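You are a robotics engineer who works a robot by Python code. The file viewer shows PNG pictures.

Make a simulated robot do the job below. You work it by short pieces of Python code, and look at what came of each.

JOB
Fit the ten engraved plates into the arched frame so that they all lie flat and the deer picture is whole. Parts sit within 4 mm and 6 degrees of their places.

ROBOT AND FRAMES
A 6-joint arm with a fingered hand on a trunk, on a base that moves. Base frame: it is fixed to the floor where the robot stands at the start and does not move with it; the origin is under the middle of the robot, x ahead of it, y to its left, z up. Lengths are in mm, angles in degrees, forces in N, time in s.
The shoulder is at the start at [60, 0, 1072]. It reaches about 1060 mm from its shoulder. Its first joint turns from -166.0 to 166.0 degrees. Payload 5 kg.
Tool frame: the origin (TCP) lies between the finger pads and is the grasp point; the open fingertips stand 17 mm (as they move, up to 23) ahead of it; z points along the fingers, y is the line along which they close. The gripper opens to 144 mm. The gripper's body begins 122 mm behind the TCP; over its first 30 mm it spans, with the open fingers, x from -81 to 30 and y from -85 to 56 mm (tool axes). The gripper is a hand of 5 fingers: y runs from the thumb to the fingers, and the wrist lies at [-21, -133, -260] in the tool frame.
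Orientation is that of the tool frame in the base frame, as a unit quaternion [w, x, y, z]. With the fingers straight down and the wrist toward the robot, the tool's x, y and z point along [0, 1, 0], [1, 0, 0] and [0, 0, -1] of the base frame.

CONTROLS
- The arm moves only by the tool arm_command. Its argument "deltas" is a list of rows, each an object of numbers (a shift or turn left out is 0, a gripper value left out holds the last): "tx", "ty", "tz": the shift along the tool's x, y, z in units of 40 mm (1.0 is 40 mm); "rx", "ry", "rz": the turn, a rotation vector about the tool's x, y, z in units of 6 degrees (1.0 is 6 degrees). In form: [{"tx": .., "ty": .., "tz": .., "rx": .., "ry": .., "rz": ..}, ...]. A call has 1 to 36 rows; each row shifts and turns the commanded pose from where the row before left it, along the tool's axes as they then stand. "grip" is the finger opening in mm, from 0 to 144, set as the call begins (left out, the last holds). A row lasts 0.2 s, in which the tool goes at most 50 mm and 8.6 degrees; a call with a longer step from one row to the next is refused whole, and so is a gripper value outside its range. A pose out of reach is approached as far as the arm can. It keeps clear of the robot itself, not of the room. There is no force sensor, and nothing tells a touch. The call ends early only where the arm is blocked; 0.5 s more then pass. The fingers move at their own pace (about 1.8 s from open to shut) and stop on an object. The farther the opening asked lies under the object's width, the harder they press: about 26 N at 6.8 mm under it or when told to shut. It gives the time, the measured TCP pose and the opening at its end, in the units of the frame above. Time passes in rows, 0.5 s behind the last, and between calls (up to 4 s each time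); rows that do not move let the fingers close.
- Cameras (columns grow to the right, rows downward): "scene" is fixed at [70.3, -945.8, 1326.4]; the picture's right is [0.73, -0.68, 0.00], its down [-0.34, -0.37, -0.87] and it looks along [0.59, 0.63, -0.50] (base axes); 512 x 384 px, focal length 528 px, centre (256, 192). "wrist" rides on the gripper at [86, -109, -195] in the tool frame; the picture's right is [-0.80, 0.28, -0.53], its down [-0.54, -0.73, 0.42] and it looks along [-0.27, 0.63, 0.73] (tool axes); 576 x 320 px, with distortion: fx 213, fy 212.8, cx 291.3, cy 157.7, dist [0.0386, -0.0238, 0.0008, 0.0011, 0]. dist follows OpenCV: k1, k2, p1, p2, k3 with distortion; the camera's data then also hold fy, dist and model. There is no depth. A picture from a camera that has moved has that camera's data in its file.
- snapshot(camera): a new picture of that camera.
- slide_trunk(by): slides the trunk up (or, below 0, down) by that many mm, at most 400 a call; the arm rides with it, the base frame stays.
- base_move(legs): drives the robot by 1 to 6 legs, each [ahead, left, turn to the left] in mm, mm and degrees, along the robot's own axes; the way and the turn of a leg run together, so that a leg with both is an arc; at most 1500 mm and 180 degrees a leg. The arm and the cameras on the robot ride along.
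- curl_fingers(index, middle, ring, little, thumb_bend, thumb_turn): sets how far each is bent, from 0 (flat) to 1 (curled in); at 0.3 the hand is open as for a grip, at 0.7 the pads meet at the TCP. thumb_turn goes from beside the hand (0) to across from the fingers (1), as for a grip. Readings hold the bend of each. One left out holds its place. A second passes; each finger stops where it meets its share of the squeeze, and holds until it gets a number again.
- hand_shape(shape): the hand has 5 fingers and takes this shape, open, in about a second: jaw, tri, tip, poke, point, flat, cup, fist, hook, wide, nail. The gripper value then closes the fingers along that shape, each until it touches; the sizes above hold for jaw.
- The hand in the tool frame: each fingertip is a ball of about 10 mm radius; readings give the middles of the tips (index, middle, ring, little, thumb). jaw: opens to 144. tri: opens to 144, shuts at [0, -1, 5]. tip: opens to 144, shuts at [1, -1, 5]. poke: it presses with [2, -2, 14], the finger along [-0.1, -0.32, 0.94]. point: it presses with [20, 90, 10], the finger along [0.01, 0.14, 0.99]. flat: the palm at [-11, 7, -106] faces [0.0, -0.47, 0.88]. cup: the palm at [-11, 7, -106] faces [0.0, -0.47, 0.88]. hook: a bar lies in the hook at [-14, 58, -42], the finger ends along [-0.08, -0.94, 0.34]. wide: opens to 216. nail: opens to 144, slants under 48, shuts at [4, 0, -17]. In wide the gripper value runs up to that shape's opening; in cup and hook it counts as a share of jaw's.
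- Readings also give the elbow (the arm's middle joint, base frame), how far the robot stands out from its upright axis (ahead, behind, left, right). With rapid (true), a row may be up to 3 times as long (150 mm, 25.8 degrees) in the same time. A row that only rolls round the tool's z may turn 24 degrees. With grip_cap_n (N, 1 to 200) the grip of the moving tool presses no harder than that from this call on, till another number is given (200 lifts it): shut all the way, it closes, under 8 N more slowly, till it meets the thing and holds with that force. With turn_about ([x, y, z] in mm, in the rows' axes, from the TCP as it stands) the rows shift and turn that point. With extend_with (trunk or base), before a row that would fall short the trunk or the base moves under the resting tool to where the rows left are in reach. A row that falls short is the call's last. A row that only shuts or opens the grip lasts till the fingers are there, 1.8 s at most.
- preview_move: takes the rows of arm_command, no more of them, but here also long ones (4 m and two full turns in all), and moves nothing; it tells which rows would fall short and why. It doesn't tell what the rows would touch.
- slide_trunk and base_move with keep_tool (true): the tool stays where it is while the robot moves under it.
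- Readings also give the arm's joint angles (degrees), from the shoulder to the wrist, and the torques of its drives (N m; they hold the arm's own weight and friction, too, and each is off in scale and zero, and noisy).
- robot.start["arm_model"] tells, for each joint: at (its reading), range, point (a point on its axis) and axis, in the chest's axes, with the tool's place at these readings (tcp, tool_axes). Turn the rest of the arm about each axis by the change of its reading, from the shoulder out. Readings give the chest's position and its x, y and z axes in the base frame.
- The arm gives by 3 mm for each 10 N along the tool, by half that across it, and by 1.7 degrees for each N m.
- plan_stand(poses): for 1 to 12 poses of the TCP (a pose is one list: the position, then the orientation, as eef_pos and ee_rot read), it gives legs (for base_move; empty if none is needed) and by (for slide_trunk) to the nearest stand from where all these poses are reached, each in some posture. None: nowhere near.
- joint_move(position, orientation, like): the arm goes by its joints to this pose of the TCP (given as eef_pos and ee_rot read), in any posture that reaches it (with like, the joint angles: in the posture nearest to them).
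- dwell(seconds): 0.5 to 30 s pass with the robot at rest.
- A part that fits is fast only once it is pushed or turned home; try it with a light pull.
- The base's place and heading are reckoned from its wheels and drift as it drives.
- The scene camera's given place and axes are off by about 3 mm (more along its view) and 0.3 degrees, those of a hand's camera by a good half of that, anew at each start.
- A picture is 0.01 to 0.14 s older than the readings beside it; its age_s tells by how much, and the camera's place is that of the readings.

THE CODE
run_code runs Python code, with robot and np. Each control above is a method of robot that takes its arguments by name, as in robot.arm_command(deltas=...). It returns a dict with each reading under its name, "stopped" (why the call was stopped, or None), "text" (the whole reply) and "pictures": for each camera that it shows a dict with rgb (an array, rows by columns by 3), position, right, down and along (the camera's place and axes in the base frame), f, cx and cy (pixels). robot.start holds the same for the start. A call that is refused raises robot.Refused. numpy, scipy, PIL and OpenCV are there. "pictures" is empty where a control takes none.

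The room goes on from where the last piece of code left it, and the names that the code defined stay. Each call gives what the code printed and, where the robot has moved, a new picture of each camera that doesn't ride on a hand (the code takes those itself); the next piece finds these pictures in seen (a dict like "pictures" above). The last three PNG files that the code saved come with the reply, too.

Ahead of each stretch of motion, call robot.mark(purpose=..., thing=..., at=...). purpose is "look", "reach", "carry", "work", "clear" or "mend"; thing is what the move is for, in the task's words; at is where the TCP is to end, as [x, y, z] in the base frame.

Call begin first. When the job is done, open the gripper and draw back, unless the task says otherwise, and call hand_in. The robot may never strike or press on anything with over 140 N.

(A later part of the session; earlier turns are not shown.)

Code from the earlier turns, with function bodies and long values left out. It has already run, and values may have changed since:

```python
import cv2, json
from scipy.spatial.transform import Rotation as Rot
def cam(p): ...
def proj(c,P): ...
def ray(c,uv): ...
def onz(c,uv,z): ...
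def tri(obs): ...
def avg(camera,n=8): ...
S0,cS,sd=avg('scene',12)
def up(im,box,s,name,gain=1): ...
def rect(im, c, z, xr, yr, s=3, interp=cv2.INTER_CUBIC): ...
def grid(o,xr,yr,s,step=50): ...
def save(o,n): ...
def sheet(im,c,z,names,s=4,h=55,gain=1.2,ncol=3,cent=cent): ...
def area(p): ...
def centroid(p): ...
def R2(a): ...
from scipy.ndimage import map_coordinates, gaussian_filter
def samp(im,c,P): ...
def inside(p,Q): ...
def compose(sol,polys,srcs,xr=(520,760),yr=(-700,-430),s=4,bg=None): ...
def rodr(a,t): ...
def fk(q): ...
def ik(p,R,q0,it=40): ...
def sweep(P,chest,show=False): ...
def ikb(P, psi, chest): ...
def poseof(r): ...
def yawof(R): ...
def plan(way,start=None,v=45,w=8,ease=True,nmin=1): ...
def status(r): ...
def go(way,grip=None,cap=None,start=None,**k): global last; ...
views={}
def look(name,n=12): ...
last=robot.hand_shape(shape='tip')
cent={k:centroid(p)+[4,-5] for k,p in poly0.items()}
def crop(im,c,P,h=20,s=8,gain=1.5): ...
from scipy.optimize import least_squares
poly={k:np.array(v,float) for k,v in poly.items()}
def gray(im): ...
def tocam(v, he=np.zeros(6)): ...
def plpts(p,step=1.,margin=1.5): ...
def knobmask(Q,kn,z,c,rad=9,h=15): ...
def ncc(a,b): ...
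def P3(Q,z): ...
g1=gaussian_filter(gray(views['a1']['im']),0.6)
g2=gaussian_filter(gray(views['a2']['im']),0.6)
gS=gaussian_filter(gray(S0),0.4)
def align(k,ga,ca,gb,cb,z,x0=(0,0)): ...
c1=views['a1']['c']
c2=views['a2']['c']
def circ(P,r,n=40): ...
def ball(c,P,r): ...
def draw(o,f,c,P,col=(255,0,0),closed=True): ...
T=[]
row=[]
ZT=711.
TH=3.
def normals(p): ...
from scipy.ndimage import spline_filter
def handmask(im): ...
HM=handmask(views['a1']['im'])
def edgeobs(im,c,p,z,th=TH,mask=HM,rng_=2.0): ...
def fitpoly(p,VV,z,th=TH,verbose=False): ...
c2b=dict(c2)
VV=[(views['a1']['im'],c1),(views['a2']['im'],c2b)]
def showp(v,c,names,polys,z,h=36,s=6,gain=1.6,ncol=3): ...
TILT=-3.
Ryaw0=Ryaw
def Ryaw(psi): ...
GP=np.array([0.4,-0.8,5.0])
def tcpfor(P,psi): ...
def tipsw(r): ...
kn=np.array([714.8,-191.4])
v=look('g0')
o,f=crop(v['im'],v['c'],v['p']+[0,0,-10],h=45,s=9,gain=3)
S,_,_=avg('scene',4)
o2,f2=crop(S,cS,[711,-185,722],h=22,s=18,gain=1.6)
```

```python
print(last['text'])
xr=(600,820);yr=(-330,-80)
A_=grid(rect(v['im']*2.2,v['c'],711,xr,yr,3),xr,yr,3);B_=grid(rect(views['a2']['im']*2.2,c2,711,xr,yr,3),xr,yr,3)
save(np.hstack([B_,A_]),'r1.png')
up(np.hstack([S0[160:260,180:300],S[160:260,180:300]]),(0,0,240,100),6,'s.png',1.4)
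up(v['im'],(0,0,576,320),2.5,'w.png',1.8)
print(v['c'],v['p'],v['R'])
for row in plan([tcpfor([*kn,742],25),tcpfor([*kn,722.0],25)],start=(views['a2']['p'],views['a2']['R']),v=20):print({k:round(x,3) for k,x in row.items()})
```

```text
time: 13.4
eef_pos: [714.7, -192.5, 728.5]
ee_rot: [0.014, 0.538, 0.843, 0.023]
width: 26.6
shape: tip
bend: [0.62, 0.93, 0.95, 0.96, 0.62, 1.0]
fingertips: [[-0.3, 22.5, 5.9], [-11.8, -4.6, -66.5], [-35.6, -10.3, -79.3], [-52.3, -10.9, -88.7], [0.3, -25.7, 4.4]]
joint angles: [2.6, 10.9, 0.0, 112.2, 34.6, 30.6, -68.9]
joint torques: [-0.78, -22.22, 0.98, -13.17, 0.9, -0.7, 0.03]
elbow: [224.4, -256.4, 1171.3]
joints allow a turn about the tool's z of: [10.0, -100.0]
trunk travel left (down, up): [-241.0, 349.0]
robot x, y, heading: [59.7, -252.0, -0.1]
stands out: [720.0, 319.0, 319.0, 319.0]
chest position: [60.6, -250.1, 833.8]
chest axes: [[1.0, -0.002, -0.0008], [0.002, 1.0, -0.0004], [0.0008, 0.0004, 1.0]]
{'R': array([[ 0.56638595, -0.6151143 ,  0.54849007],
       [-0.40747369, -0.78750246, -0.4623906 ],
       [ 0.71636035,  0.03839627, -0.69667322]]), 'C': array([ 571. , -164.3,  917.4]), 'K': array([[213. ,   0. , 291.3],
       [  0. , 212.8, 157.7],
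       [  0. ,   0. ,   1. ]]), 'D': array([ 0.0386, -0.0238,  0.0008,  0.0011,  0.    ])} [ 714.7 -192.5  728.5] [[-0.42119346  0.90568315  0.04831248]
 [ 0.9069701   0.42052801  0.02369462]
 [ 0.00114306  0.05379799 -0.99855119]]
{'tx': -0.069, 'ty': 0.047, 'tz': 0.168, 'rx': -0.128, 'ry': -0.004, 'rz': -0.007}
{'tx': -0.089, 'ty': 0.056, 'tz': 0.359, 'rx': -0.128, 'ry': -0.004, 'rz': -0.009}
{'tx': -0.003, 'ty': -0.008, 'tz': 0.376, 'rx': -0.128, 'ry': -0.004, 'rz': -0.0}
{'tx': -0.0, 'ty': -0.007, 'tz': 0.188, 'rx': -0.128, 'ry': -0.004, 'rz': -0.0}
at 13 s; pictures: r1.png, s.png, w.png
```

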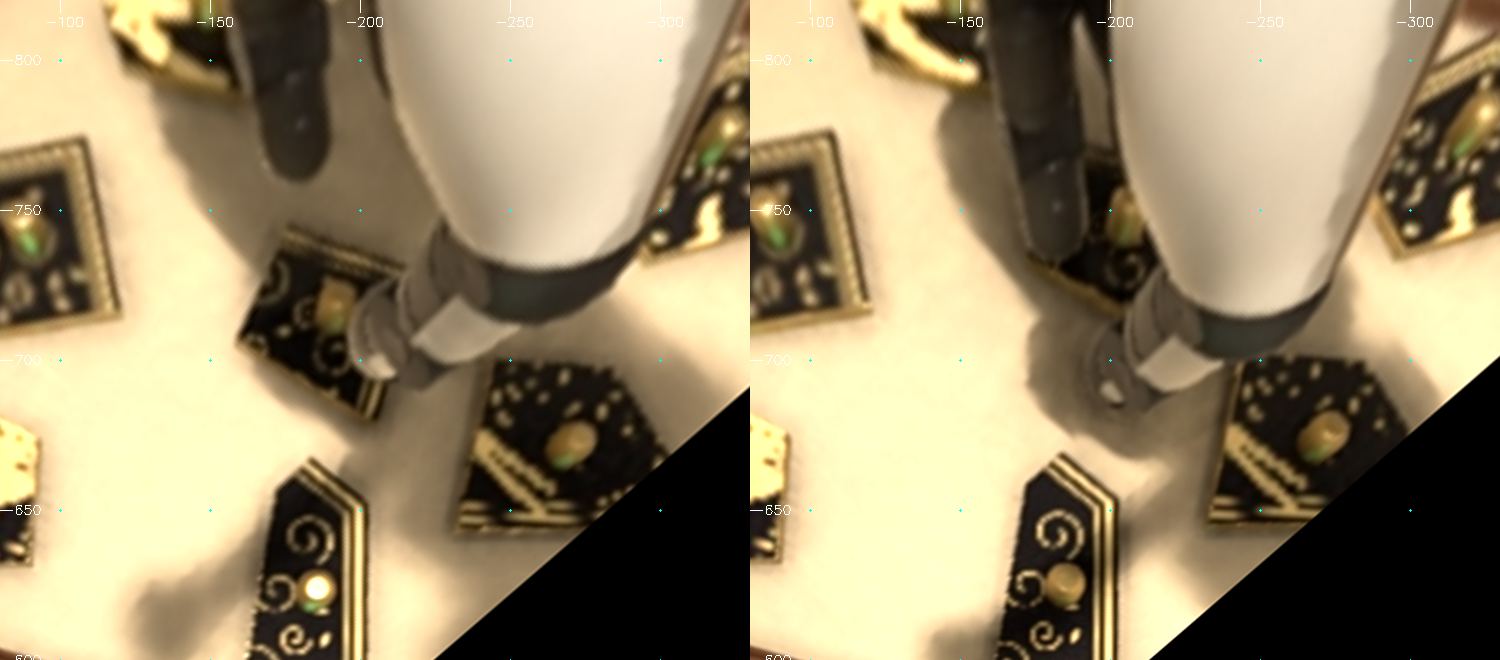

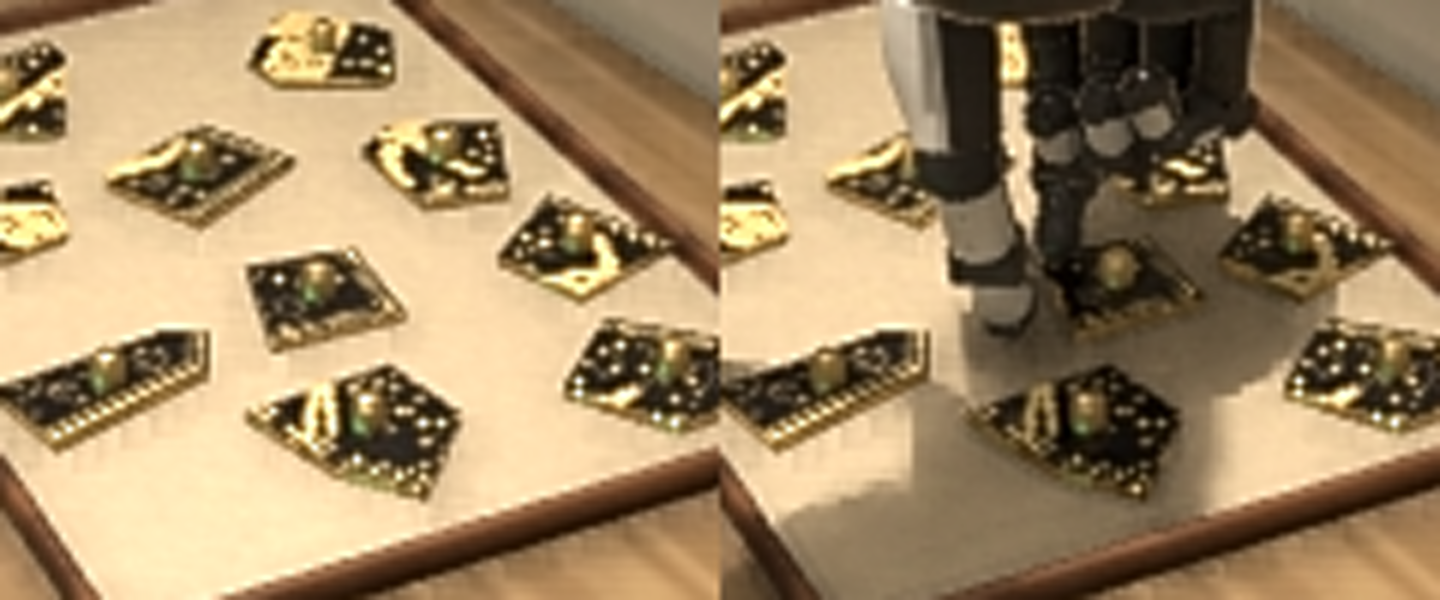

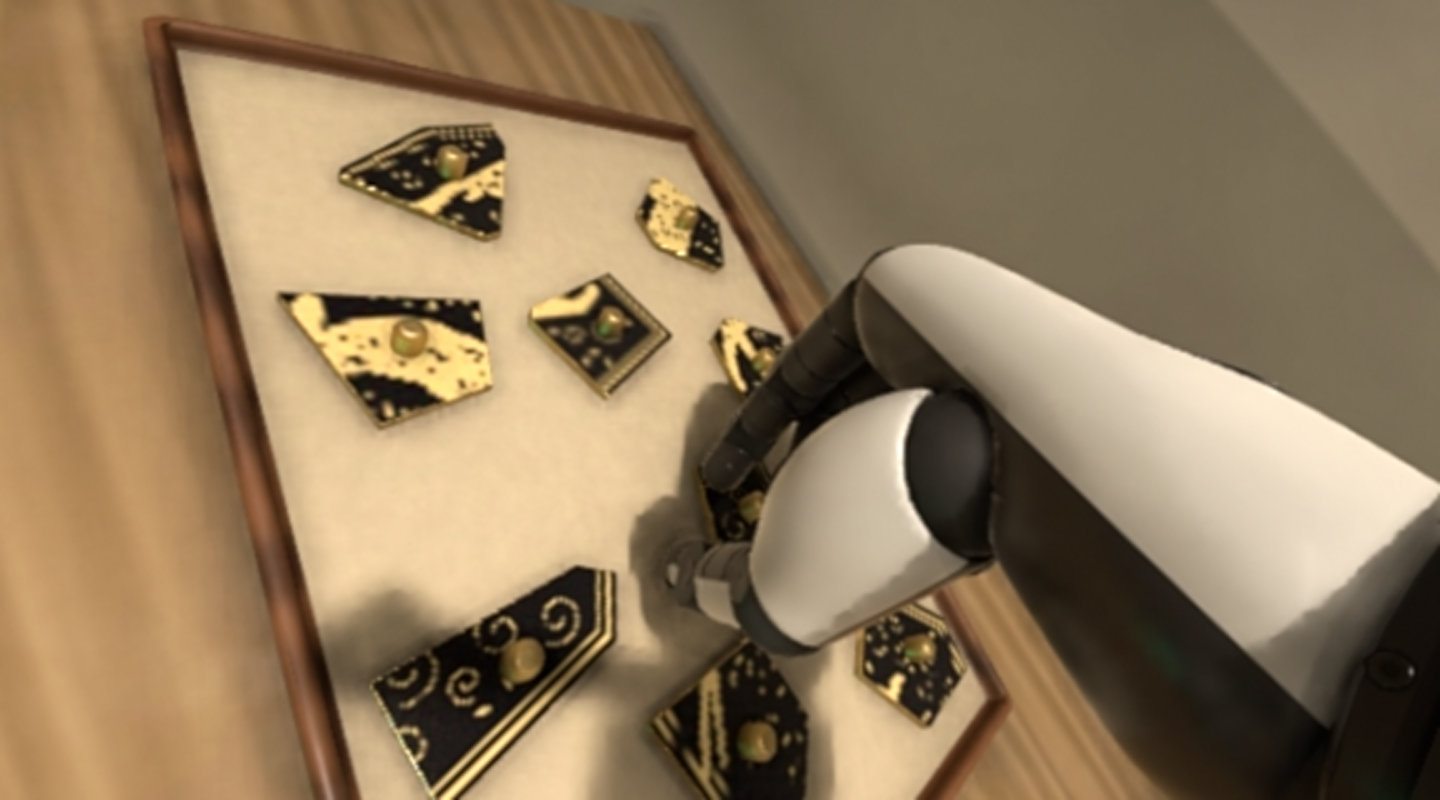

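```python
r_=robot.snapshot(camera='wrist');print(r_['text'],{k:x for k,x in r_['pictures']['wrist'].items() if k!='rgb'})
v=look('g0b');print(v['c']['C'],np.abs(v['im']-views['g0']['im']).mean())
gg=gaussian_filter(gray(v['im']),0.6)
for z in (709,711,713):
    print(z,[(k,np.round(align(k,g2,c2,gg,v['c'],z)[0],2).tolist()) for k in 'AEFIJ'],[(k,np.round(align(k,g1,c1,gg,v['c'],z)[0],2).tolist()) for k in 'DH'])
# scene camera refit to the wrist map
obs=[]
for k in poly:
    d,q,m=align(k,g1,c1,gS,cS,ZT,(-4,5));obs.append((np.r_[m,ZT],proj(cS,np.r_[m+d,ZT])[0]))
def adj(c,x):
    c=dict(c);c['C']=c['C']+x[:3];c['R']=c['R']@Rot.from_rotvec(np.radians(x[3:])).as_matrix().T;return c
s=least_squares(lambda x:np.r_[(proj(adj(cS,x),[o[0] for o in obs])-[o[1] for o in obs]).ravel()/0.15,x[:3]/4,x[3:]/0.3],np.zeros(6));print(s.x,np.round(s.fun*0.15,2));cS2=adj(cS,s.x)
S,_,_=avg('scene',8);o2,f2=crop(S,cS2,[711,-190,722],h=24,s=20,gain=1.8)
for P in tipsw(last): draw(o2,f2,cS2,ball(cS2,P,10),(0,255,255))
draw(o2,f2,cS2,P3(poly['G'],ZT));save(o2,'s.png')
```

```text
taken {'position': array([ 571. , -164.3,  917.4]), 'right': array([ 0.5664, -0.6151,  0.5485]), 'down': array([-0.4075, -0.7875, -0.4624]), 'along': array([ 0.7163,  0.0384, -0.6966]), 'f': 213.0, 'cx': 291.3, 'cy': 157.7, 'fy': 212.8, 'dist': array([ 0.0386, -0.0238,  0.0008,  0.0011,  0.    ]), 'model': 'radial', 'age_s': 0.045}
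[ 571.  -164.3  917.4] 1.8048111
709 [('A', [3.19, 1.54]), ('E', [1.93, 1.6]), ('F', [2.41, 1.05]), ('I', [1.56, 0.99]), ('J', [1.43, -0.06])] [('D', [2.22, -2.03]), ('H', [1.18, -1.24])]
711 [('A', [2.77, 1.29]), ('E', [1.66, 1.22]), ('F', [2.05, 0.84]), ('I', [1.39, 0.73]), ('J', [1.3, -0.08])] [('D', [1.88, -0.84]), ('H', [1.2, -0.24])]
713 [('A', [2.34, 1.02]), ('E', [1.36, 0.84]), ('F', [1.71, 0.62]), ('I', [1.22, 0.48]), ('J', [1.13, -0.1])] [('D', [1.69, 0.37]), ('H', [1.28, 0.8])]
[ 0.12578442 -0.28942422 -2.05920541  0.09644376  0.03582195 -0.45174592] [ 0.12 -0.02 -0.07 -0.03  0.04 -0.02 -0.03  0.06 -0.04  0.06 -0.09 -0.03
 -0.02 -0.06 -0.02  0.1   0.1   0.01  0.02 -0.07  0.   -0.01 -0.08  0.05
  0.02 -0.23]
at 13 s; pictures: s.png
```

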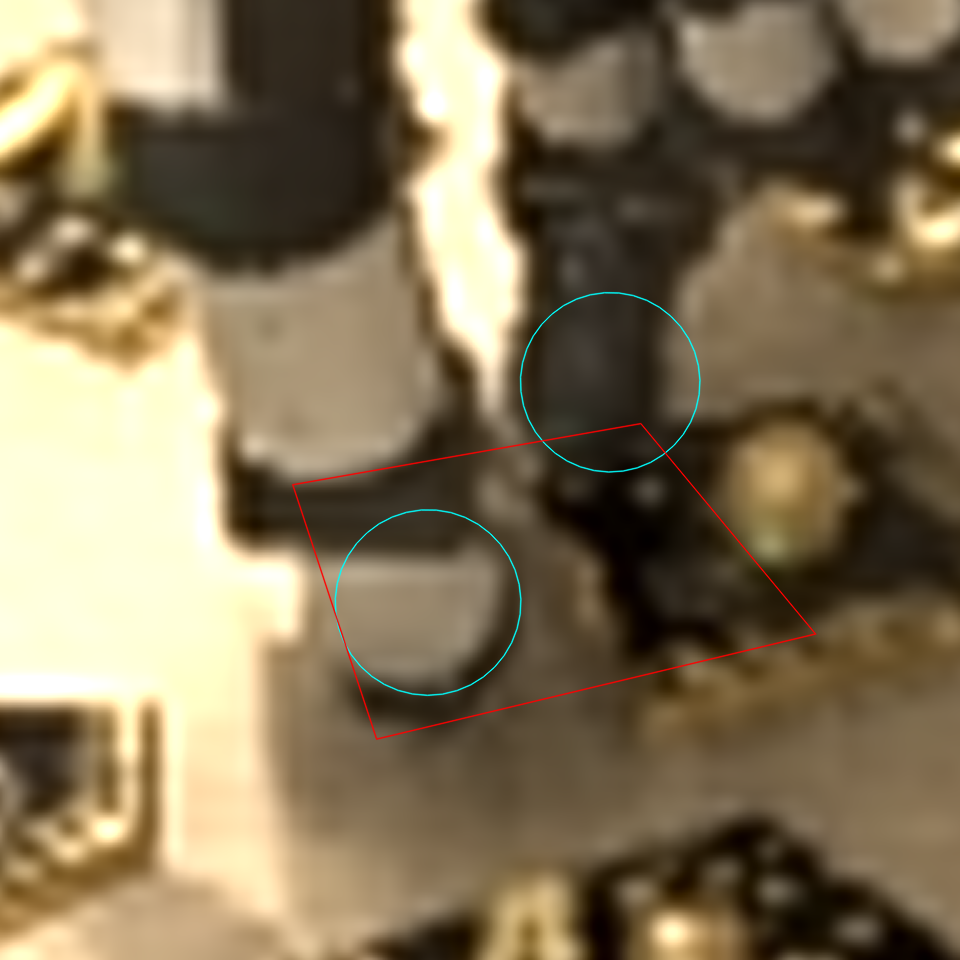

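```python
im=views['g0b']['im']
def at_(im,c,P): return np.round(samp(im,c,np.array([P],float))[0])
cg=views['g0b']['c']
for nm,P in dict(felt=(690,-30,708),gold=(655,-78,711),gold2=(835,-50,711),black=(610,-168,711),black2=(670,-290,711)).items(): print(nm,at_(im,cg,P),at_(views['a1']['im'],c1,P))
def matte(im): return im[...,2]-0.45*(im[...,0]*0.5+im[...,1]*0.5*1.18)
for n in ['a1','g0b']:
    D=matte(views[n]['im']);up(np.repeat(D[...,None],3,2)*6+40,(20,0,320,320),4,n+'.png')
```

```text
felt [125. 109.  84.] [128. 111.  86.]
gold [145. 121.  76.] [154. 129.  81.]
gold2 [111.  91.  52.] [123. 103.  64.]
black [6. 4. 3.] [17. 14. 12.]
black2 [11.  9.  7.] [20. 17. 15.]
at 13 s; pictures: a1.png, g0b.png
```

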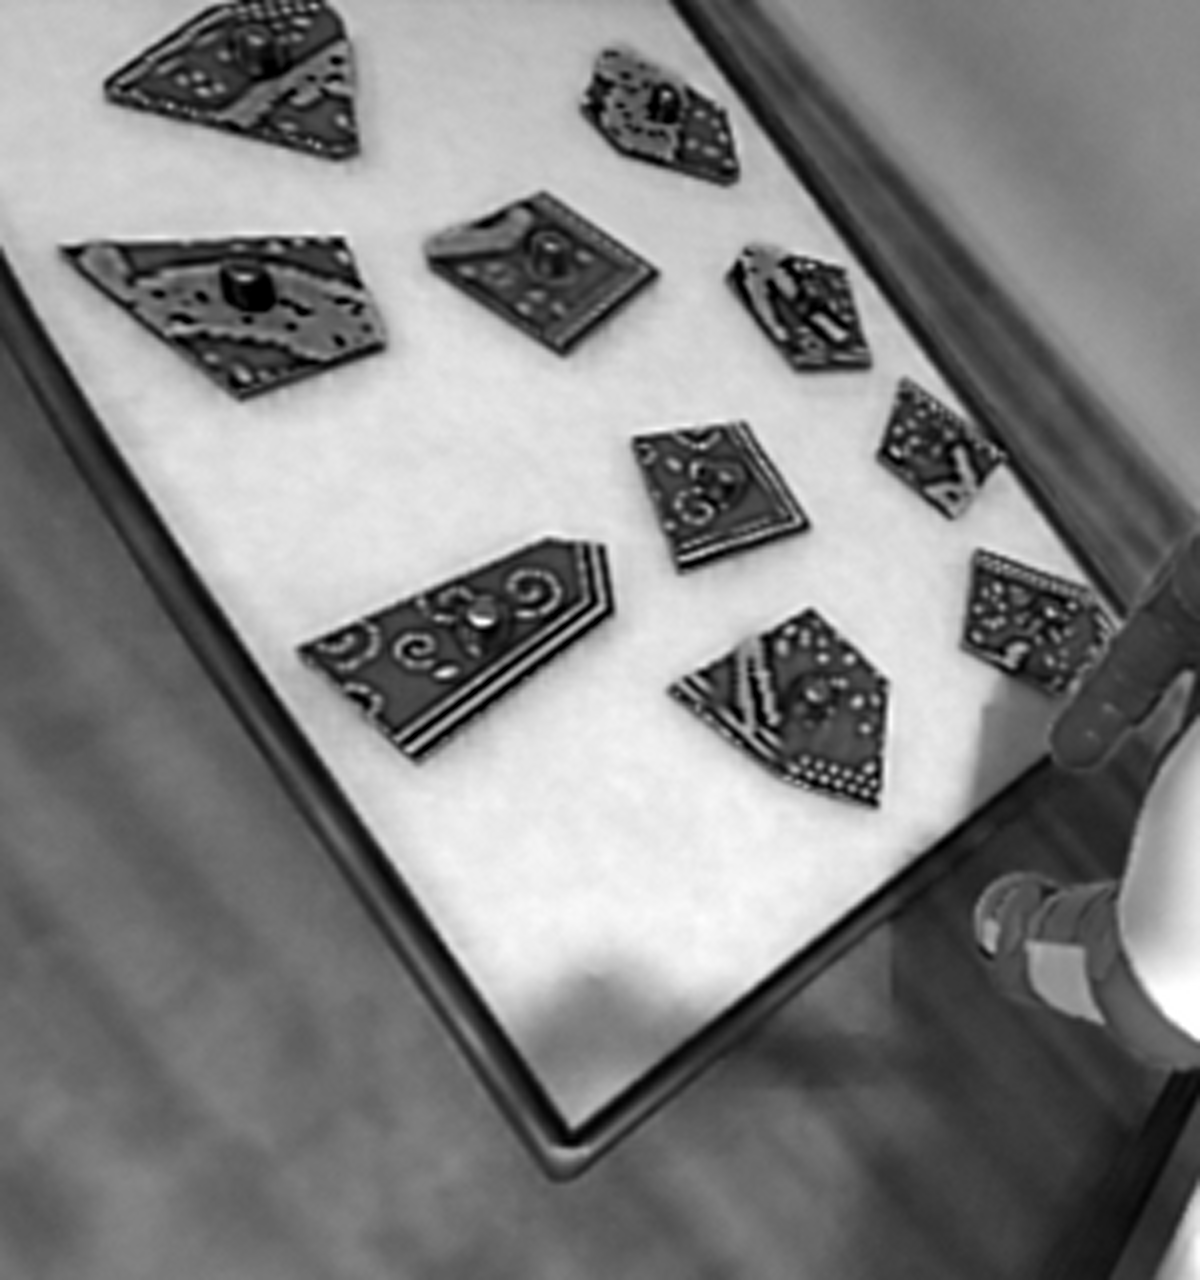

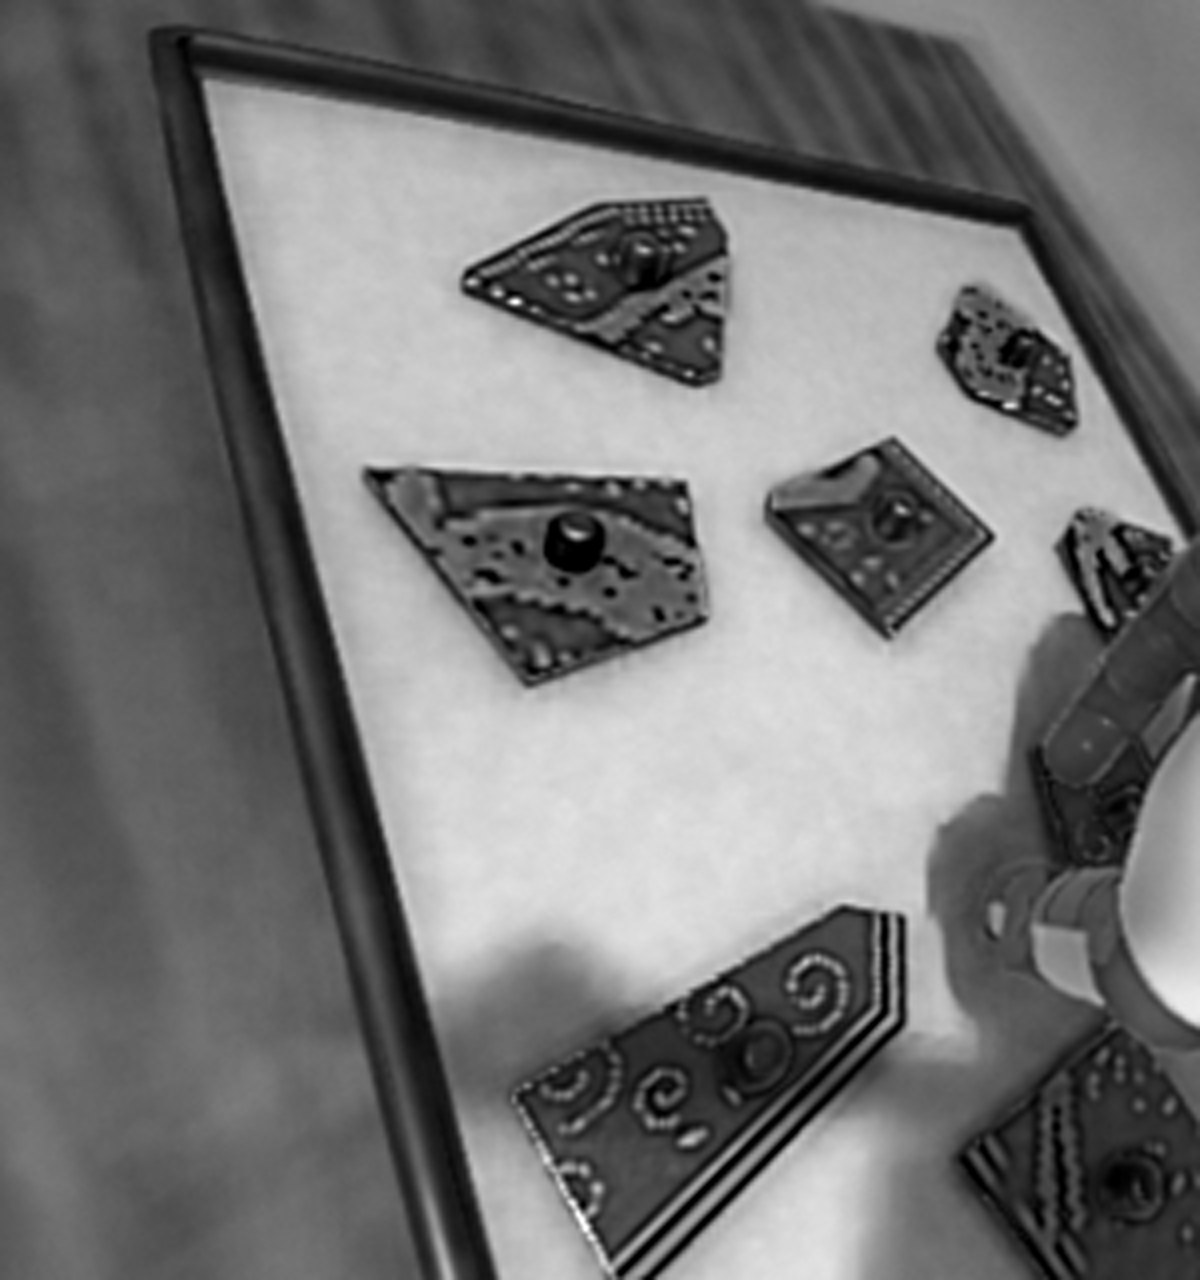

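```python
# ---- photometric machinery
def prep(im,s=0.5): return spline_filter(gaussian_filter(gray(im),s))
def sampg(g,c,P):
    uv=proj(c,P);return map_coordinates(g,[uv[:,1],uv[:,0]],prefilter=False,mode='nearest')
HM=cv2.dilate(handmask(S0[:320].repeat(2,1)[:,:576]),np.ones((3,3),np.uint8))
cv2.fillPoly(HM,[np.round(np.array([(695,465),(700,495),(740,497),(770,440),(730,420)])/2.5).astype(np.int32)],1)
def visible(c,P,mask):
    uv=proj(c,P);h,w=(384,512) if c['K'][0,0]>400 else (320,576)
    ok=(uv[:,0]>1)&(uv[:,1]>1)&(uv[:,0]<w-2)&(uv[:,1]<h-2)&(((P-c['C'])@c['R'][2])>0)
    if mask is not None: ok[ok]&=mask[np.round(uv[ok,1]).astype(int),np.round(uv[ok,0]).astype(int)]==0
    return ok
LX,LY=np.meshgrid(np.arange(-55,55.1,1),np.arange(-55,55.1,1),indexing='ij');LG=np.c_[LX.ravel(),LY.ravel()]
def toworld(L,pose):
    # pose: x,y,z,yaw[,tilt x, tilt y]
    R=Rot.from_euler('z',pose[3],degrees=True).as_matrix()
    if len(pose)>4: R=Rot.from_rotvec(np.radians([pose[4],pose[5],0])).as_matrix()@R
    if L.shape[1]==2:L=P3(L,0)
    return L@R.T+np.array(pose[:3])
def lnorm(vals,m,sig=5):
    I=np.zeros(m.size);I[m]=vals;I=I.reshape(LX.shape).astype(np.float32);M=m.reshape(LX.shape).astype(np.float32)
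    Gf=lambda a:cv2.GaussianBlur(a,(0,0),sig);w=Gf(M)+1e-6;d=(I-Gf(I)/w)*M;var=Gf(d*d)/w
    return (d/np.sqrt(var+0.15*(d[M>0]**2).mean()+1e-6)).ravel()[m]
def vmask(k,c,pose,mask,margin=1.2):
    m=inside(loc[k],LG)>margin;Pw=toworld(LG[m],pose)
    ok=visible(c,Pw,mask)&knobmask(Pw[:,:2],np.array(pose[:2]),pose[2],c,8,11.5);m[m]=ok;return m
c0={k:centroid(poly[k]) for k in poly};c0['A']=np.array([847.,-46.]);
poly['A']=np.array([(880,-50),(849,-84),(815,-55),(818,-33),(862,-8)],float)
poly['E']=np.array([(766,42),(763,25),(719,-27),(678,19),(729,42)],float)
poly['C']=np.array([(828.5,-198),(836,-256),(784,-259),(784,-217)],float)
poly['G']=np.array([(746,-175.5),(730,-222.7),(680,-206),(708,-158.5)],float)
loc={k:poly[k]-c0[k] for k in poly}
def pairoff(k,A,B,pose,x0=(0,0),rot=False):
    (ga,ca,ma),(gb,cb,mb)=A,B;x0=np.array(x0,float)
    pb=np.array(pose,float);pb[:2]+=x0
    m=vmask(k,ca,pose,ma)&vmask(k,cb,pb,mb)
    if m.sum()<500:return None
    a=lnorm(sampg(ga,ca,toworld(LG[m],pose)),m)
    f=lambda x:lnorm(sampg(gb,cb,toworld(LG[m],np.array(pose)+[x[0],x[1],0,0])),m)-a
    s=gn(f,x0,[0.2,0.2]);return s,toworld(LG[m],pose).mean(0),np.mean(f(s)**2)
def gn(f,x0,h,it=15,prior=None,hub=1.0):
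    x=np.array(x0,float);h=np.array(h,float)
    for _ in range(it):
        r=f(x);J=np.stack([(f(x+np.eye(len(x))[i]*h[i])-f(x-np.eye(len(x))[i]*h[i]))/(2*h[i]) for i in range(len(x))],1)
        w=1/(1+(r/hub)**2);H=J.T@(J*w[:,None]);g=J.T@(w*r)
        if prior is not None: H=H+np.diag(prior[1]);g=g+prior[1]*(x-prior[0])
        d=-np.linalg.solve(H+1e-6*np.eye(len(x)),g)*1.2;x+=d
        if np.abs(d/h).max()<0.03:break
    return x
views['S0']=dict(im=S0,c=cS2)
for n in ['a1','a2','g0b']: views[n]['g']=prep(views[n]['im']);views[n]['m']=HM
views['S0']['g']=prep(S0,0.3);views['S0']['m']=None
pose0={k:np.array([*c0[k],ZT,0]) for k in poly}
corr=[]
names=['a1','a2','g0b','S0']
for k in poly:
    for i,na in enumerate(names):
        for nb in names[i+1:]:
            if k=='G' and 'g0b' in(na,nb):continue
            A,B=views[na],views[nb];o=pairoff(k,(A['g'],A['c'],A['m']),(B['g'],B['c'],B['m']),pose0[k])
            if o is None or o[2]>0.6:continue
            corr.append((k,na,nb,proj(A['c'],o[1])[0],proj(B['c'],o[1]+[*o[0],0])[0],o[2]))
print(len(corr))
def ba_cams(x):
    return {n:(adj(tocam(views[n],x[1:7]),x[7+6*i:13+6*i]) if n!='S0' else adj(cS,x[7+6*i:13+6*i])) for i,n in enumerate(names)}
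def ba_res(x):
    cs=ba_cams(x);r=[((onz(cs[a],ua,x[0])-onz(cs[b],ub,x[0]))[0,:2])/(0.3 if b=='S0' else 0.1) for k,a,b,ua,ub,q in corr]
    return np.r_[np.ravel(r),x[1:7]/[1,1,1,.1,.1,.1],x[7:25]/np.tile([.4,.4,.4,.08,.08,.08],3),x[25:31]/[4,4,3,.3,.3,.4]]
s=least_squares(ba_res,np.r_[711,np.zeros(30)],loss='soft_l1');print('z',s.x[0],'he',np.round(s.x[1:7],2));print(np.round(s.x[7:].reshape(-1,6),2),np.sqrt(np.mean(s.fun[:-30]**2)))
print(np.sqrt(np.diag(np.linalg.inv(s.jac.T@s.jac)))[:7])
```

```text
50
z 711.7215782082866 he [ 0.28 -0.03 -0.3  -0.02  0.02 -0.01]
[[ 0.26  0.04  0.26  0.01  0.03  0.02]
 [ 0.04  0.05  0.17 -0.01 -0.14  0.04]
 [-0.32 -0.11 -0.69  0.03  0.04 -0.06]
 [-1.24  0.88 -2.13  0.1  -0.02 -0.51]] 0.4512467705490903
[1.4250533  0.96122676 0.94446436 1.03499678 0.06831753 0.06208863
 0.09089805]
at 13 s; pictures: none, as the robot has not moved
```

```python
ZT=float(s.x[0]);HE=s.x[1:7].copy();cs=ba_cams(s.x)
for n in names: views[n]['cm']=cs[n]
cSm=cs['S0']
def edgeobs(im,c,p,z,th,mask=HM,rng_=2.5):
    gs=spline_filter(gaussian_filter(matte(im),0.5));N=normals(p);obs=[]
    for i in range(len(p)):
        a,b=p[i],p[(i+1)%len(p)];L=np.linalg.norm(b-a);near=(c['C'][:2]-a)@N[i]>0;zz=z-th if near else z
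        for t in np.arange(4.5,L-4.4,2.):
            q=a+(b-a)*t/L;u=proj(c,[[*q,zz],[*(q+(b-a)/L),zz],[*(q+N[i]),zz]]);d=u[1]-u[0];n=np.array([-d[1],d[0]])/np.linalg.norm(d)
            if n@(u[2]-u[0])<0:n=-n
            sc=n@(u[2]-u[0]);s=np.arange(-4,5.01,0.1);U=u[0]+np.outer(s,n)
            if U.min()<1 or U[:,0].max()>im.shape[1]-2 or U[:,1].max()>im.shape[0]-2:continue
            if mask is not None and mask[U[:,1].astype(int),U[:,0].astype(int)].any():continue
            pr=np.mean([map_coordinates(gs,[U[:,1]+k*n[0],U[:,0]-k*n[1]],prefilter=False) for k in(-0.7,0,0.7)],0)
            out_=pr[-15:].mean()
            if out_<15 or pr[-15:].std()>1.5:continue
            lv=0.58*out_;j=np.where(pr<lv)[0]
            if not len(j):continue
            j=j[-1]
            if abs(s[j])>rng_:continue
            ss=s[j]+0.1*(lv-pr[j])/(pr[j+1]-pr[j])
            obs.append((i,*(u[0]+ss*n),near,0.3,sc,0))
    return np.array(obs)
# thickness: luminance profiles across near edges with a black top
for k,i,n in [('A',1,'a1'),('E',2,'a1'),('F',2,'g0b'),('C',2,'a1'),('D',4,'a1'),('E',2,'g0b')]:
    p=poly[k];a,b=p[i],p[(i+1)%len(p)];tt=np.linspace(0.15,0.5,12);zs=np.arange(4,-9,-1.)
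    print(k,[int(np.median(samp(gray(views[n]['im']),cs[n],P3(a+np.outer(tt,b-a),ZT+z)))) for z in zs])
TH=4.
for k in poly:
    VV=[(views[n]['im'],cs[n]) for n in ['a1','a2','g0b'] if not(k=='G' and n=='g0b')]
    q=fitpoly(poly[k],VV,ZT,TH);print(k);q=fitpoly(q,VV,ZT,TH,verbose=True);poly[k]=q;print(np.round(q,1).tolist(),np.round(centroid(q),1),round(abs(area(q))))
save(showp(views['a1']['im'],cs['a1'],'ABCDFG',poly,ZT,h=30,s=8),'a.png');save(showp(views['g0b']['im'],cs['g0b'],'EAIJFD',poly,ZT,h=48,s=5,ncol=3),'b.png')
```

```text
A [16, 18, 23, 31, 41, 50, 55, 58, 62, 69, 81, 92, 99]
E [57, 54, 57, 65, 66, 64, 63, 68, 79, 91, 99, 103, 105]
F [28, 29, 29, 27, 26, 30, 41, 53, 60, 65, 68, 70, 74]
C [132, 137, 135, 128, 117, 102, 91, 85, 83, 85, 90, 98, 105]
D [28, 31, 34, 38, 43, 49, 55, 61, 67, 73, 80, 87, 92]
E [53, 44, 49, 59, 62, 60, 59, 65, 76, 88, 95, 98, 100]
A
   e 0 [(0, 'f', 18, np.float64(-0.01), np.float64(0.21)), (1, 'f', 18, np.float64(-0.08), np.float64(0.46)), (2, 'f', 15, np.float64(0.09), np.float64(0.58))]
   e 1 [(0, 'n', 21, np.float64(0.03), np.float64(0.51)), (1, 'n', 21, np.float64(-0.07), np.float64(0.87)), (2, 'n', 21, np.float64(0.3), np.float64(0.87))]
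   e 2 [(0, 'n', 8, np.float64(-0.12), np.float64(0.04)), (1, 'n', 8, np.float64(-0.08), np.float64(0.14)), (2, 'n', 8, np.float64(0.15), np.float64(0.08))]
   e 3 [(0, 'f', 21, np.float64(-0.17), np.float64(0.44)), (1, 'n', 21, np.float64(0.23), np.float64(0.39)), (2, 'n', 21, np.float64(0.03), np.float64(0.29))]
   e 4 [(0, 'f', 21, np.float64(-0.19), np.float64(0.97)), (1, 'f', 21, np.float64(0.28), np.float64(0.68)), (2, 'f', 19, np.float64(-0.21), np.float64(0.88))]
[[878.8, -51.5], [847.7, -87.5], [811.5, -54.3], [814.6, -31.2], [856.3, -4.5]] [844.9 -45.9] 3219
B
   e 0 [(0, 'f', 20, np.float64(-0.0), np.float64(0.18))]
   e 1 [(0, 'n', 14, np.float64(0.01), np.float64(0.08))]
   e 2 [(0, 'n', 21, np.float64(-0.2), np.float64(0.24)), (1, 'n', 5, np.float64(1.39), np.float64(1.49)), (2, 'n', 9, np.float64(0.13), np.float64(0.23))]
   e 3 [(0, 'f', 8, np.float64(-0.06), np.float64(0.18)), (1, 'n', 8, np.float64(0.07), np.float64(0.23)), (2, 'n', 8, np.float64(0.02), np.float64(0.06))]
   e 4 [(0, 'f', 18, np.float64(-0.01), np.float64(0.81)), (1, 'f', 18, np.float64(0.07), np.float64(0.91)), (2, 'f', 18, np.float64(0.1), np.float64(0.7))]
[[854.0, -141.5], [818.4, -185.8], [786.1, -169.1], [797.6, -120.8], [820.8, -112.9]] [ 816.7 -148.3] 2958
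C
   e 0 [(0, 'f', 4, np.float64(0.08), np.float64(0.15))]
   e 1 [(0, 'n', 21, np.float64(-0.13), np.float64(1.1))]
   e 2 [(0, 'n', 16, np.float64(0.01), np.float64(0.13))]
   e 3 [(0, 'n', 22, np.float64(0.01), np.float64(0.16))]
[[827.4, -197.6], [836.2, -256.0], [782.1, -257.3], [779.9, -217.1]] [ 808.1 -232. ] 2562
D
   e 0 [(0, 'f', 21, np.float64(-0.01), np.float64(0.15))]
   e 1 []
   e 2 [(1, 'f', 22, np.float64(0.01), np.float64(0.26)), (2, 'f', 22, np.float64(0.03), np.float64(0.21))]
   e 3 [(0, 'n', 11, np.float64(0.4), np.float64(0.65)), (1, 'n', 19, np.float64(-0.27), np.float64(0.22)), (2, 'n', 19, np.float64(0.1), np.float64(0.12))]
   e 4 [(0, 'n', 21, np.float64(-0.01), np.float64(0.18)), (2, 'n', 1, np.float64(1.05), np.float64(0.0))]
[[778.6, -274.3], [805.1, -323.7], [797.2, -352.0], [746.7, -340.9], [733.5, -297.1]] [ 770.5 -315.7] 3568
E
   e 0 [(1, 'f', 4, np.float64(0.07), np.float64(0.07)), (2, 'f', 4, np.float64(-0.04), np.float64(0.08))]
   e 1 [(0, 'f', 30, np.float64(0.13), np.float64(0.81)), (1, 'f', 27, np.float64(-0.1), np.float64(0.71)), (2, 'f', 29, np.float64(0.0), np.float64(0.64))]
   e 2 [(0, 'n', 30, np.float64(0.21), np.float64(0.35)), (1, 'n', 30, np.float64(-0.12), np.float64(0.45)), (2, 'n', 30, np.float64(0.04), np.float64(0.47))]
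   e 3 [(0, 'f', 21, np.float64(0.03), np.float64(0.28)), (1, 'f', 25, np.float64(0.05), np.float64(0.18)), (2, 'f', 25, np.float64(-0.02), np.float64(0.19))]
   e 4 [(1, 'f', 14, np.float64(0.11), np.float64(0.06)), (2, 'f', 14, np.float64(-0.13), np.float64(0.05))]
[[765.6, 42.3], [763.5, 25.4], [721.9, -29.7], [674.7, 20.2], [728.7, 42.6]] [723.5  14. ] 3507
F
   e 0 [(0, 'f', 20, np.float64(0.03), np.float64(0.11)), (1, 'f', 20, np.float64(0.01), np.float64(0.11)), (2, 'f', 20, np.float64(-0.07), np.float64(0.09))]
   e 1 [(0, 'n', 27, np.float64(0.32), np.float64(0.16)), (1, 'n', 27, np.float64(-0.07), np.float64(0.09)), (2, 'n', 27, np.float64(-0.13), np.float64(0.12))]
   e 2 [(0, 'n', 24, np.float64(0.05), np.float64(0.48)), (1, 'n', 24, np.float64(-0.21), np.float64(0.44)), (2, 'n', 24, np.float64(0.11), np.float64(0.39))]
   e 3 [(0, 'f', 25, np.float64(-0.01), np.float64(0.4)), (1, 'f', 26, np.float64(0.07), np.float64(0.25)), (2, 'f', 26, np.float64(-0.01), np.float64(0.32))]
[[766.4, -61.1], [776.0, -108.4], [715.9, -120.5], [706.8, -65.7]] [740.6 -89.2] 3135
G
   e 0 [(0, 'f', 21, np.float64(-0.04), np.float64(0.17))]
   e 1 [(0, 'n', 23, np.float64(0.0), np.float64(0.07))]
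   e 2 [(0, 'n', 24, np.float64(-0.17), np.float64(0.19)), (1, 'n', 7, np.float64(1.26), np.float64(0.58))]
   e 3 [(0, 'f', 18, np.float64(-0.17), np.float64(0.21)), (1, 'f', 11, np.float64(0.09), np.float64(0.32))]
[[746.4, -175.3], [729.6, -223.0], [678.6, -205.4], [707.0, -157.4]] [ 714.7 -191. ] 2564
H
   e 0 [(0, 'f', 16, np.float64(-0.04), np.float64(0.33)), (1, 'f', 1, np.float64(0.36), np.float64(0.0))]
   e 1 [(0, 'f', 21, np.float64(0.04), np.float64(0.23))]
   e 2 [(0, 'n', 14, np.float64(0.07), np.float64(0.18))]
   e 3 [(0, 'n', 19, np.float64(-0.01), np.float64(0.1))]
   e 4 [(0, 'f', 23, np.float64(0.04), np.float64(0.65))]
[[701.2, -244.1], [698.7, -283.6], [657.0, -310.7], [643.9, -278.0], [643.5, -231.7]] [ 669.9 -267.3] 3282
I
   e 0 [(0, 'f', 18, np.float64(0.16), np.float64(0.68)), (1, 'f', 18, np.float64(0.01), np.float64(0.6)), (2, 'f', 18, np.float64(-0.06), np.float64(0.6))]
   e 1 [(0, 'n', 17, np.float64(0.36), np.float64(0.19)), (1, 'n', 17, np.float64(-0.16), np.float64(0.26)), (2, 'n', 17, np.float64(-0.07), np.float64(0.11))]
   e 2 [(0, 'n', 27, np.float64(0.14), np.float64(0.15)), (1, 'n', 27, np.float64(-0.07), np.float64(0.23)), (2, 'n', 27, np.float64(-0.04), np.float64(0.1))]
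   e 3 [(0, 'f', 31, np.float64(0.01), np.float64(0.42)), (1, 'f', 31, np.float64(-0.03), np.float64(0.3)), (2, 'f', 31, np.float64(0.02), np.float64(0.25))]
[[694.3, -54.5], [674.8, -93.2], [632.3, -89.5], [630.7, -27.6]] [656.9 -63.9] 2807
J
   e 0 [(0, 'f', 9, np.float64(0.06), np.float64(0.03)), (1, 'f', 3, np.float64(-0.18), np.float64(0.03)), (2, 'f', 9, np.float64(0.01), np.float64(0.06))]
   e 1 [(0, 'n', 29, np.float64(0.33), np.float64(0.2)), (1, 'f', 29, np.float64(-0.11), np.float64(0.08)), (2, 'f', 19, np.float64(-0.11), np.float64(0.08))]
   e 2 [(0, 'n', 17, np.float64(0.97), np.float64(0.35)), (1, 'n', 16, np.float64(-0.13), np.float64(0.42)), (2, 'n', 14, np.float64(-0.11), np.float64(0.16))]
   e 3 [(0, 'f', 30, np.float64(-0.03), np.float64(0.12)), (1, 'n', 17, np.float64(-0.03), np.float64(0.28)), (2, 'f', 21, np.float64(0.08), np.float64(0.23))]
   e 4 [(0, 'f', 4, np.float64(-0.08), np.float64(0.08)), (1, 'f', 4, np.float64(0.04), np.float64(0.04)), (2, 'f', 4, np.float64(-0.01), np.float64(0.04))]
[[668.8, -183.3], [653.1, -202.8], [586.3, -202.1], [590.3, -160.0], [657.2, -171.1]] [ 623.2 -184. ] 2701
at 13 s; pictures: a.png, b.png
```

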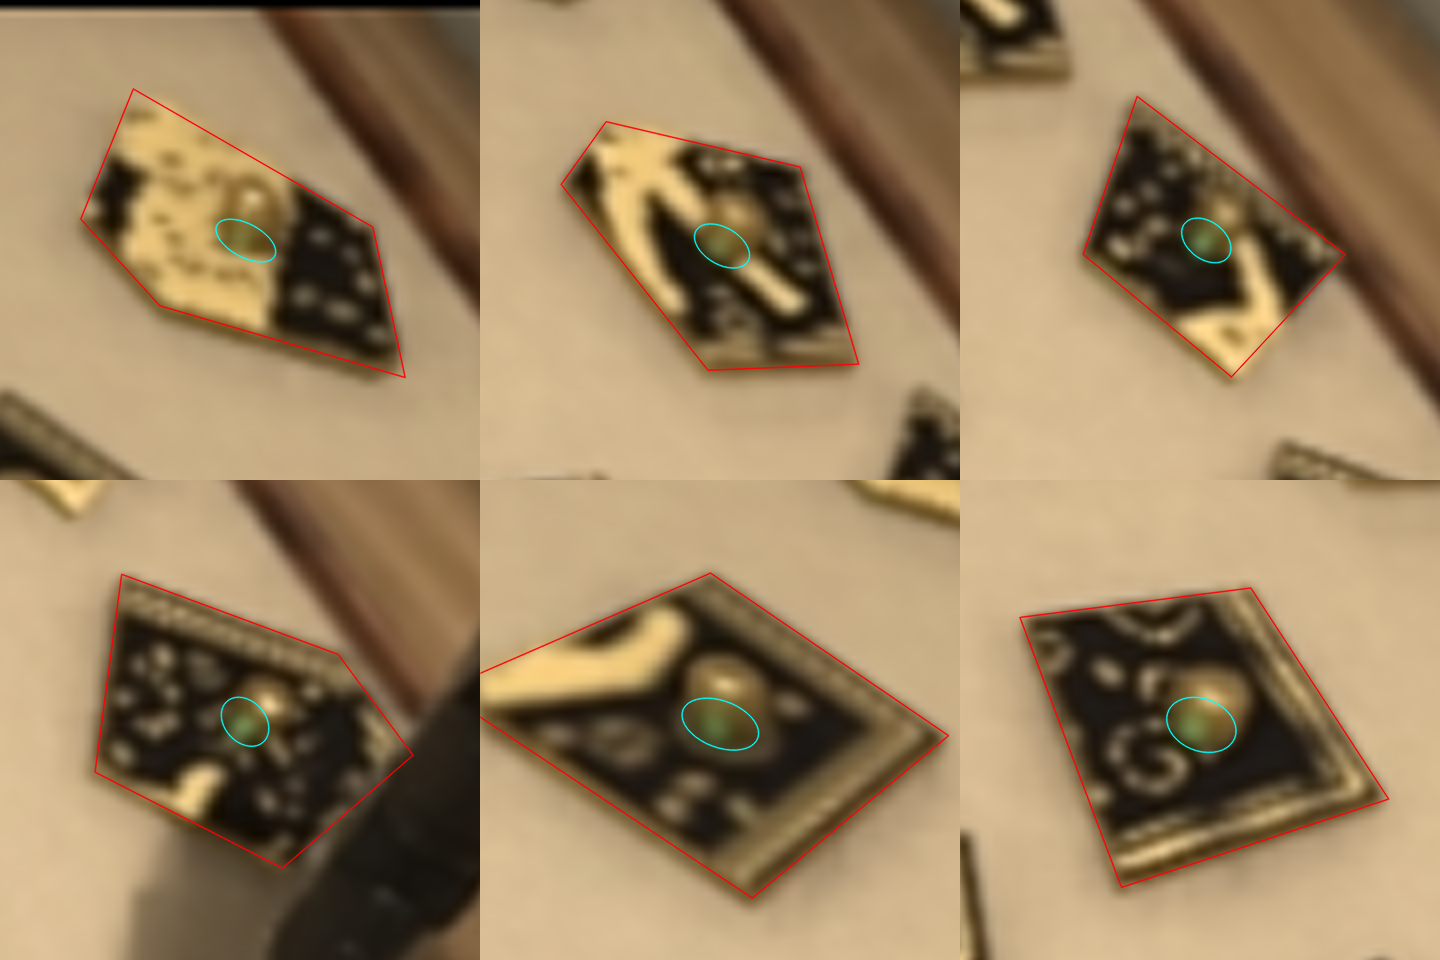

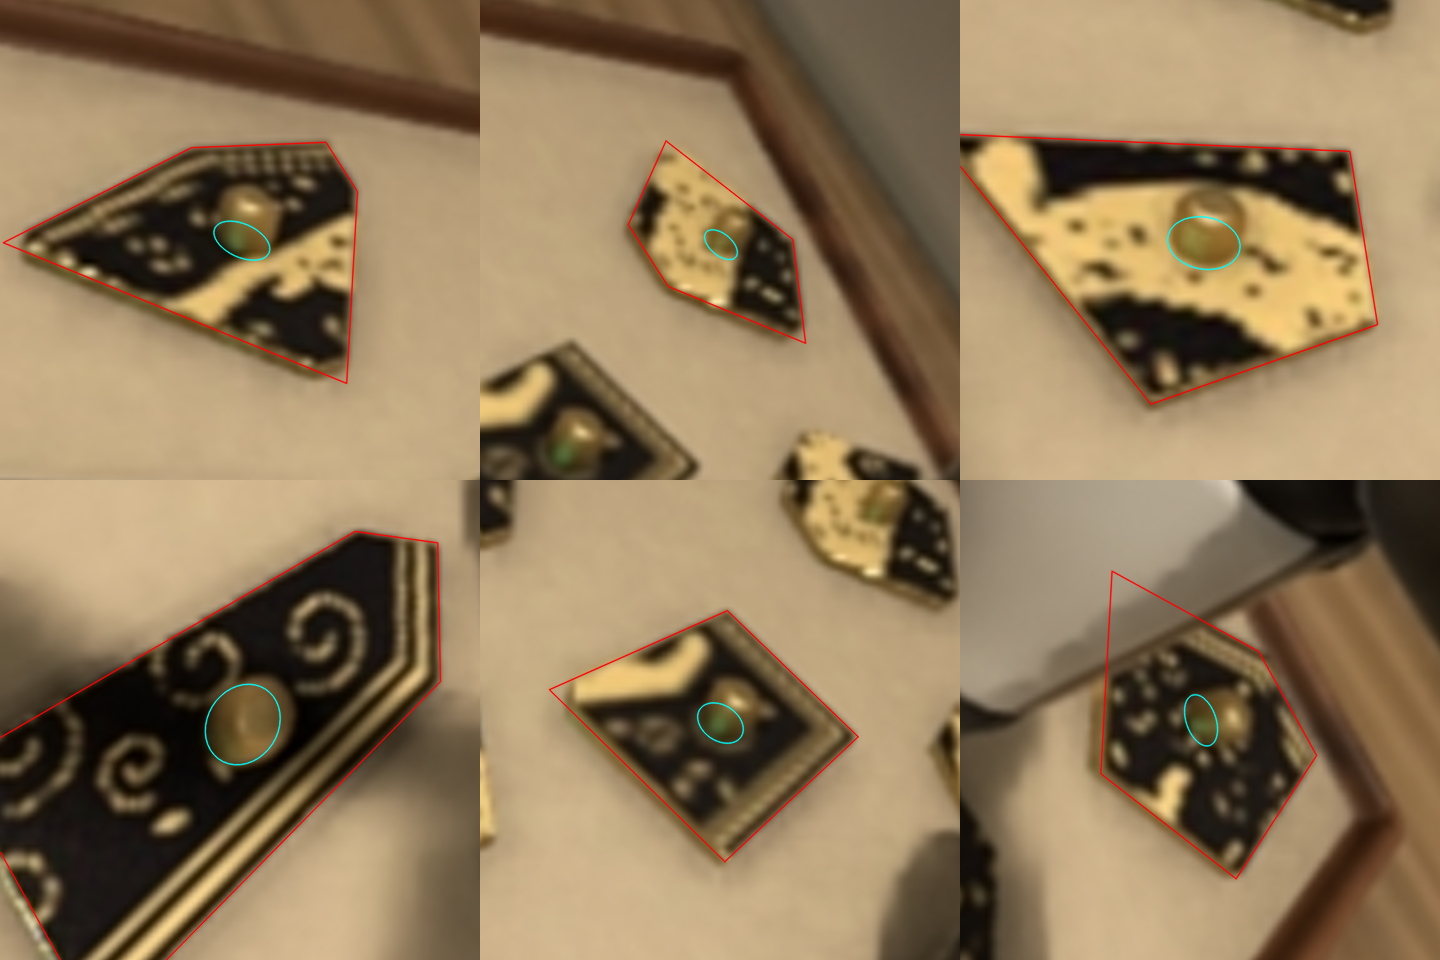

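```python
c0={k:centroid(poly[k]) for k in poly}
c0['A']=c0['A']+[0.8,-0.3];c0['F']=c0['F']+[0.6,-0.6]
loc={k:poly[k]-c0[k] for k in poly};pose0={k:np.array([*c0[k],ZT,0]) for k in poly}
refs={k:[] for k in poly}
def addref(k,v,pose,c=None):
    c=c or v['cm'];m=vmask(k,c,pose,v['m'],1.8)
    if m.sum()<600:return
    val=np.zeros(len(LG));val[m]=sampg(v['g'],c,toworld(LG[m],pose))
    u=proj(c,toworld(np.array([[0,0],[1,0],[0,1.]]),pose));res=np.sqrt(abs(np.linalg.det(u[1:]-u[0])))
    refs[k].append((res,m,val));refs[k].sort(key=lambda a:-a[0])
for k in poly:
    for n in ['a1','a2','g0b']:
        if not(k=='G' and n!='a1'):addref(k,views[n],pose0[k])
def template(k):
    best=refs[k][0];r0,m0,v0=best;num=np.zeros(len(LG));den=np.zeros(len(LG))
    for r,m,vv in refs[k]:
        mm=m&m0;a,b=np.polyfit(vv[mm],v0[mm],1) if mm.sum()>200 else (1,0)
        w=r**4*m;num+=w*(a*vv+b);den+=w
    return den>0,num/np.maximum(den,1e-9)
TP={k:template(k) for k in poly}
def mkres(k,g,c,mask,pose):
    tm,tv=TP[k];m=tm&vmask(k,c,pose,mask,1.8)
    if m.sum()<250:return None
    a=lnorm(tv[m],m);L=LG[m]
    return lambda cc,pp:lnorm(sampg(g,cc,toworld(L,pp)),m)-a
def platepose(k,obs,pose,free=(0,1,3),search=0,sa=0,prior=None):
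    pose=np.array(pose,float);free=list(free)
    for rep in range(2):
        F=[(mkres(k,g,c,m,pose),c) for g,c,m in obs];F=[a for a in F if a[0]]
        def f(x):
            p=pose.copy();p[free]=x;return np.concatenate([fn(c,p) for fn,c in F])
        if search and rep==0:
            cand=[pose+np.r_[dx,dy,0,da,np.zeros(len(pose)-4)] for dx in np.arange(-search,search+.1,1.5) for dy in np.arange(-search,search+.1,1.5) for da in np.arange(-sa,sa+.1,3)]
            pose=min(cand,key=lambda p:np.mean(f(p[free])**2))
        pose[free]=gn(f,pose[free],np.array([.2,.2,.3,.4,.5,.5])[free],prior=prior)
    r=f(pose[free]);return pose,round(float(np.mean(r**2)),2),len(r)
def locate(v,poses,c=None,pr=(.6,.6,.6,.1,.1,.1)):
    c=c or tocam(v,HE);x=np.zeros(6)
    F=[(k,mkres(k,v['g'],c,v['m'],p),p) for k,p in poses.items()];F=[a for a in F if a[1]]
    piv=v['p']
    def cc(x):
        d=adj(c,x);d['C']=piv+Rot.from_rotvec(np.radians(x[3:])).apply(c['C']-piv)+x[:3];return d
    f=lambda x:np.concatenate([fn(cc(x),p) for k,fn,p in F])
    x=gn(f,x,[.2,.2,.2,.05,.05,.05],prior=(np.zeros(6),4/np.array(pr)**2))
    v['cm']=cc(x);v['pm']=piv+x[:3];v['Rm']=Rot.from_rotvec(np.radians(x[3:])).as_matrix()@v['R']
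    print('locate',np.round(x,2),{k:round(float(np.mean(fn(v['cm'],p)**2)),2) for k,fn,p in F});return x
state={k:pose0[k].copy() for k in poly}
locate(views['g0b'],{k:p for k,p in state.items() if k!='G'})
gSn=prep(S,0.3);v=views['g0b']
pS=platepose('G',[(gSn,cSm,None)],pose0['G']+[28,-14,0,0],search=4.5,sa=6);print(pS)
state['G']=pS[0]
o,f=crop(v['im'],v['cm'],v['p']+[0,0,-10],h=45,s=9,gain=3)
draw(o,f,v['cm'],toworld(loc['G'],state['G']));draw(o,f,v['cm'],circ(state['G'],6));draw(o,f,v['cm'],circ(state['G'][:3]+[0,0,11],6))
o2,f2=crop(S,cSm,[720,-195,718],h=22,s=18,gain=1.8);draw(o2,f2,cSm,toworld(loc['G'],state['G']))
for i in (0,4):
    P=v['pm']+v['Rm']@v['tips'][i];print(P);draw(o2,f2,cSm,ball(cSm,P,10),(0,255,255));draw(o,f,v['cm'],ball(v['cm'],P,10),(0,255,255))
save(np.hstack([o[:792],o2]),'t.png')
```

```text
locate [-0.48 -0.15 -0.8   0.03  0.03 -0.06] {'A': 0.02, 'B': 0.01, 'D': 0.0, 'E': 0.01, 'F': 0.0, 'H': 0.0, 'I': 0.0, 'J': 0.01}
(array([ 741.44988926, -204.53543148,  711.72157821,    2.01033578]), 0.41, 1676)
[ 735.01662755 -183.33763408  723.01411964]
[ 691.01699162 -203.05357065  721.93528583]
at 13 s; pictures: t.png
```

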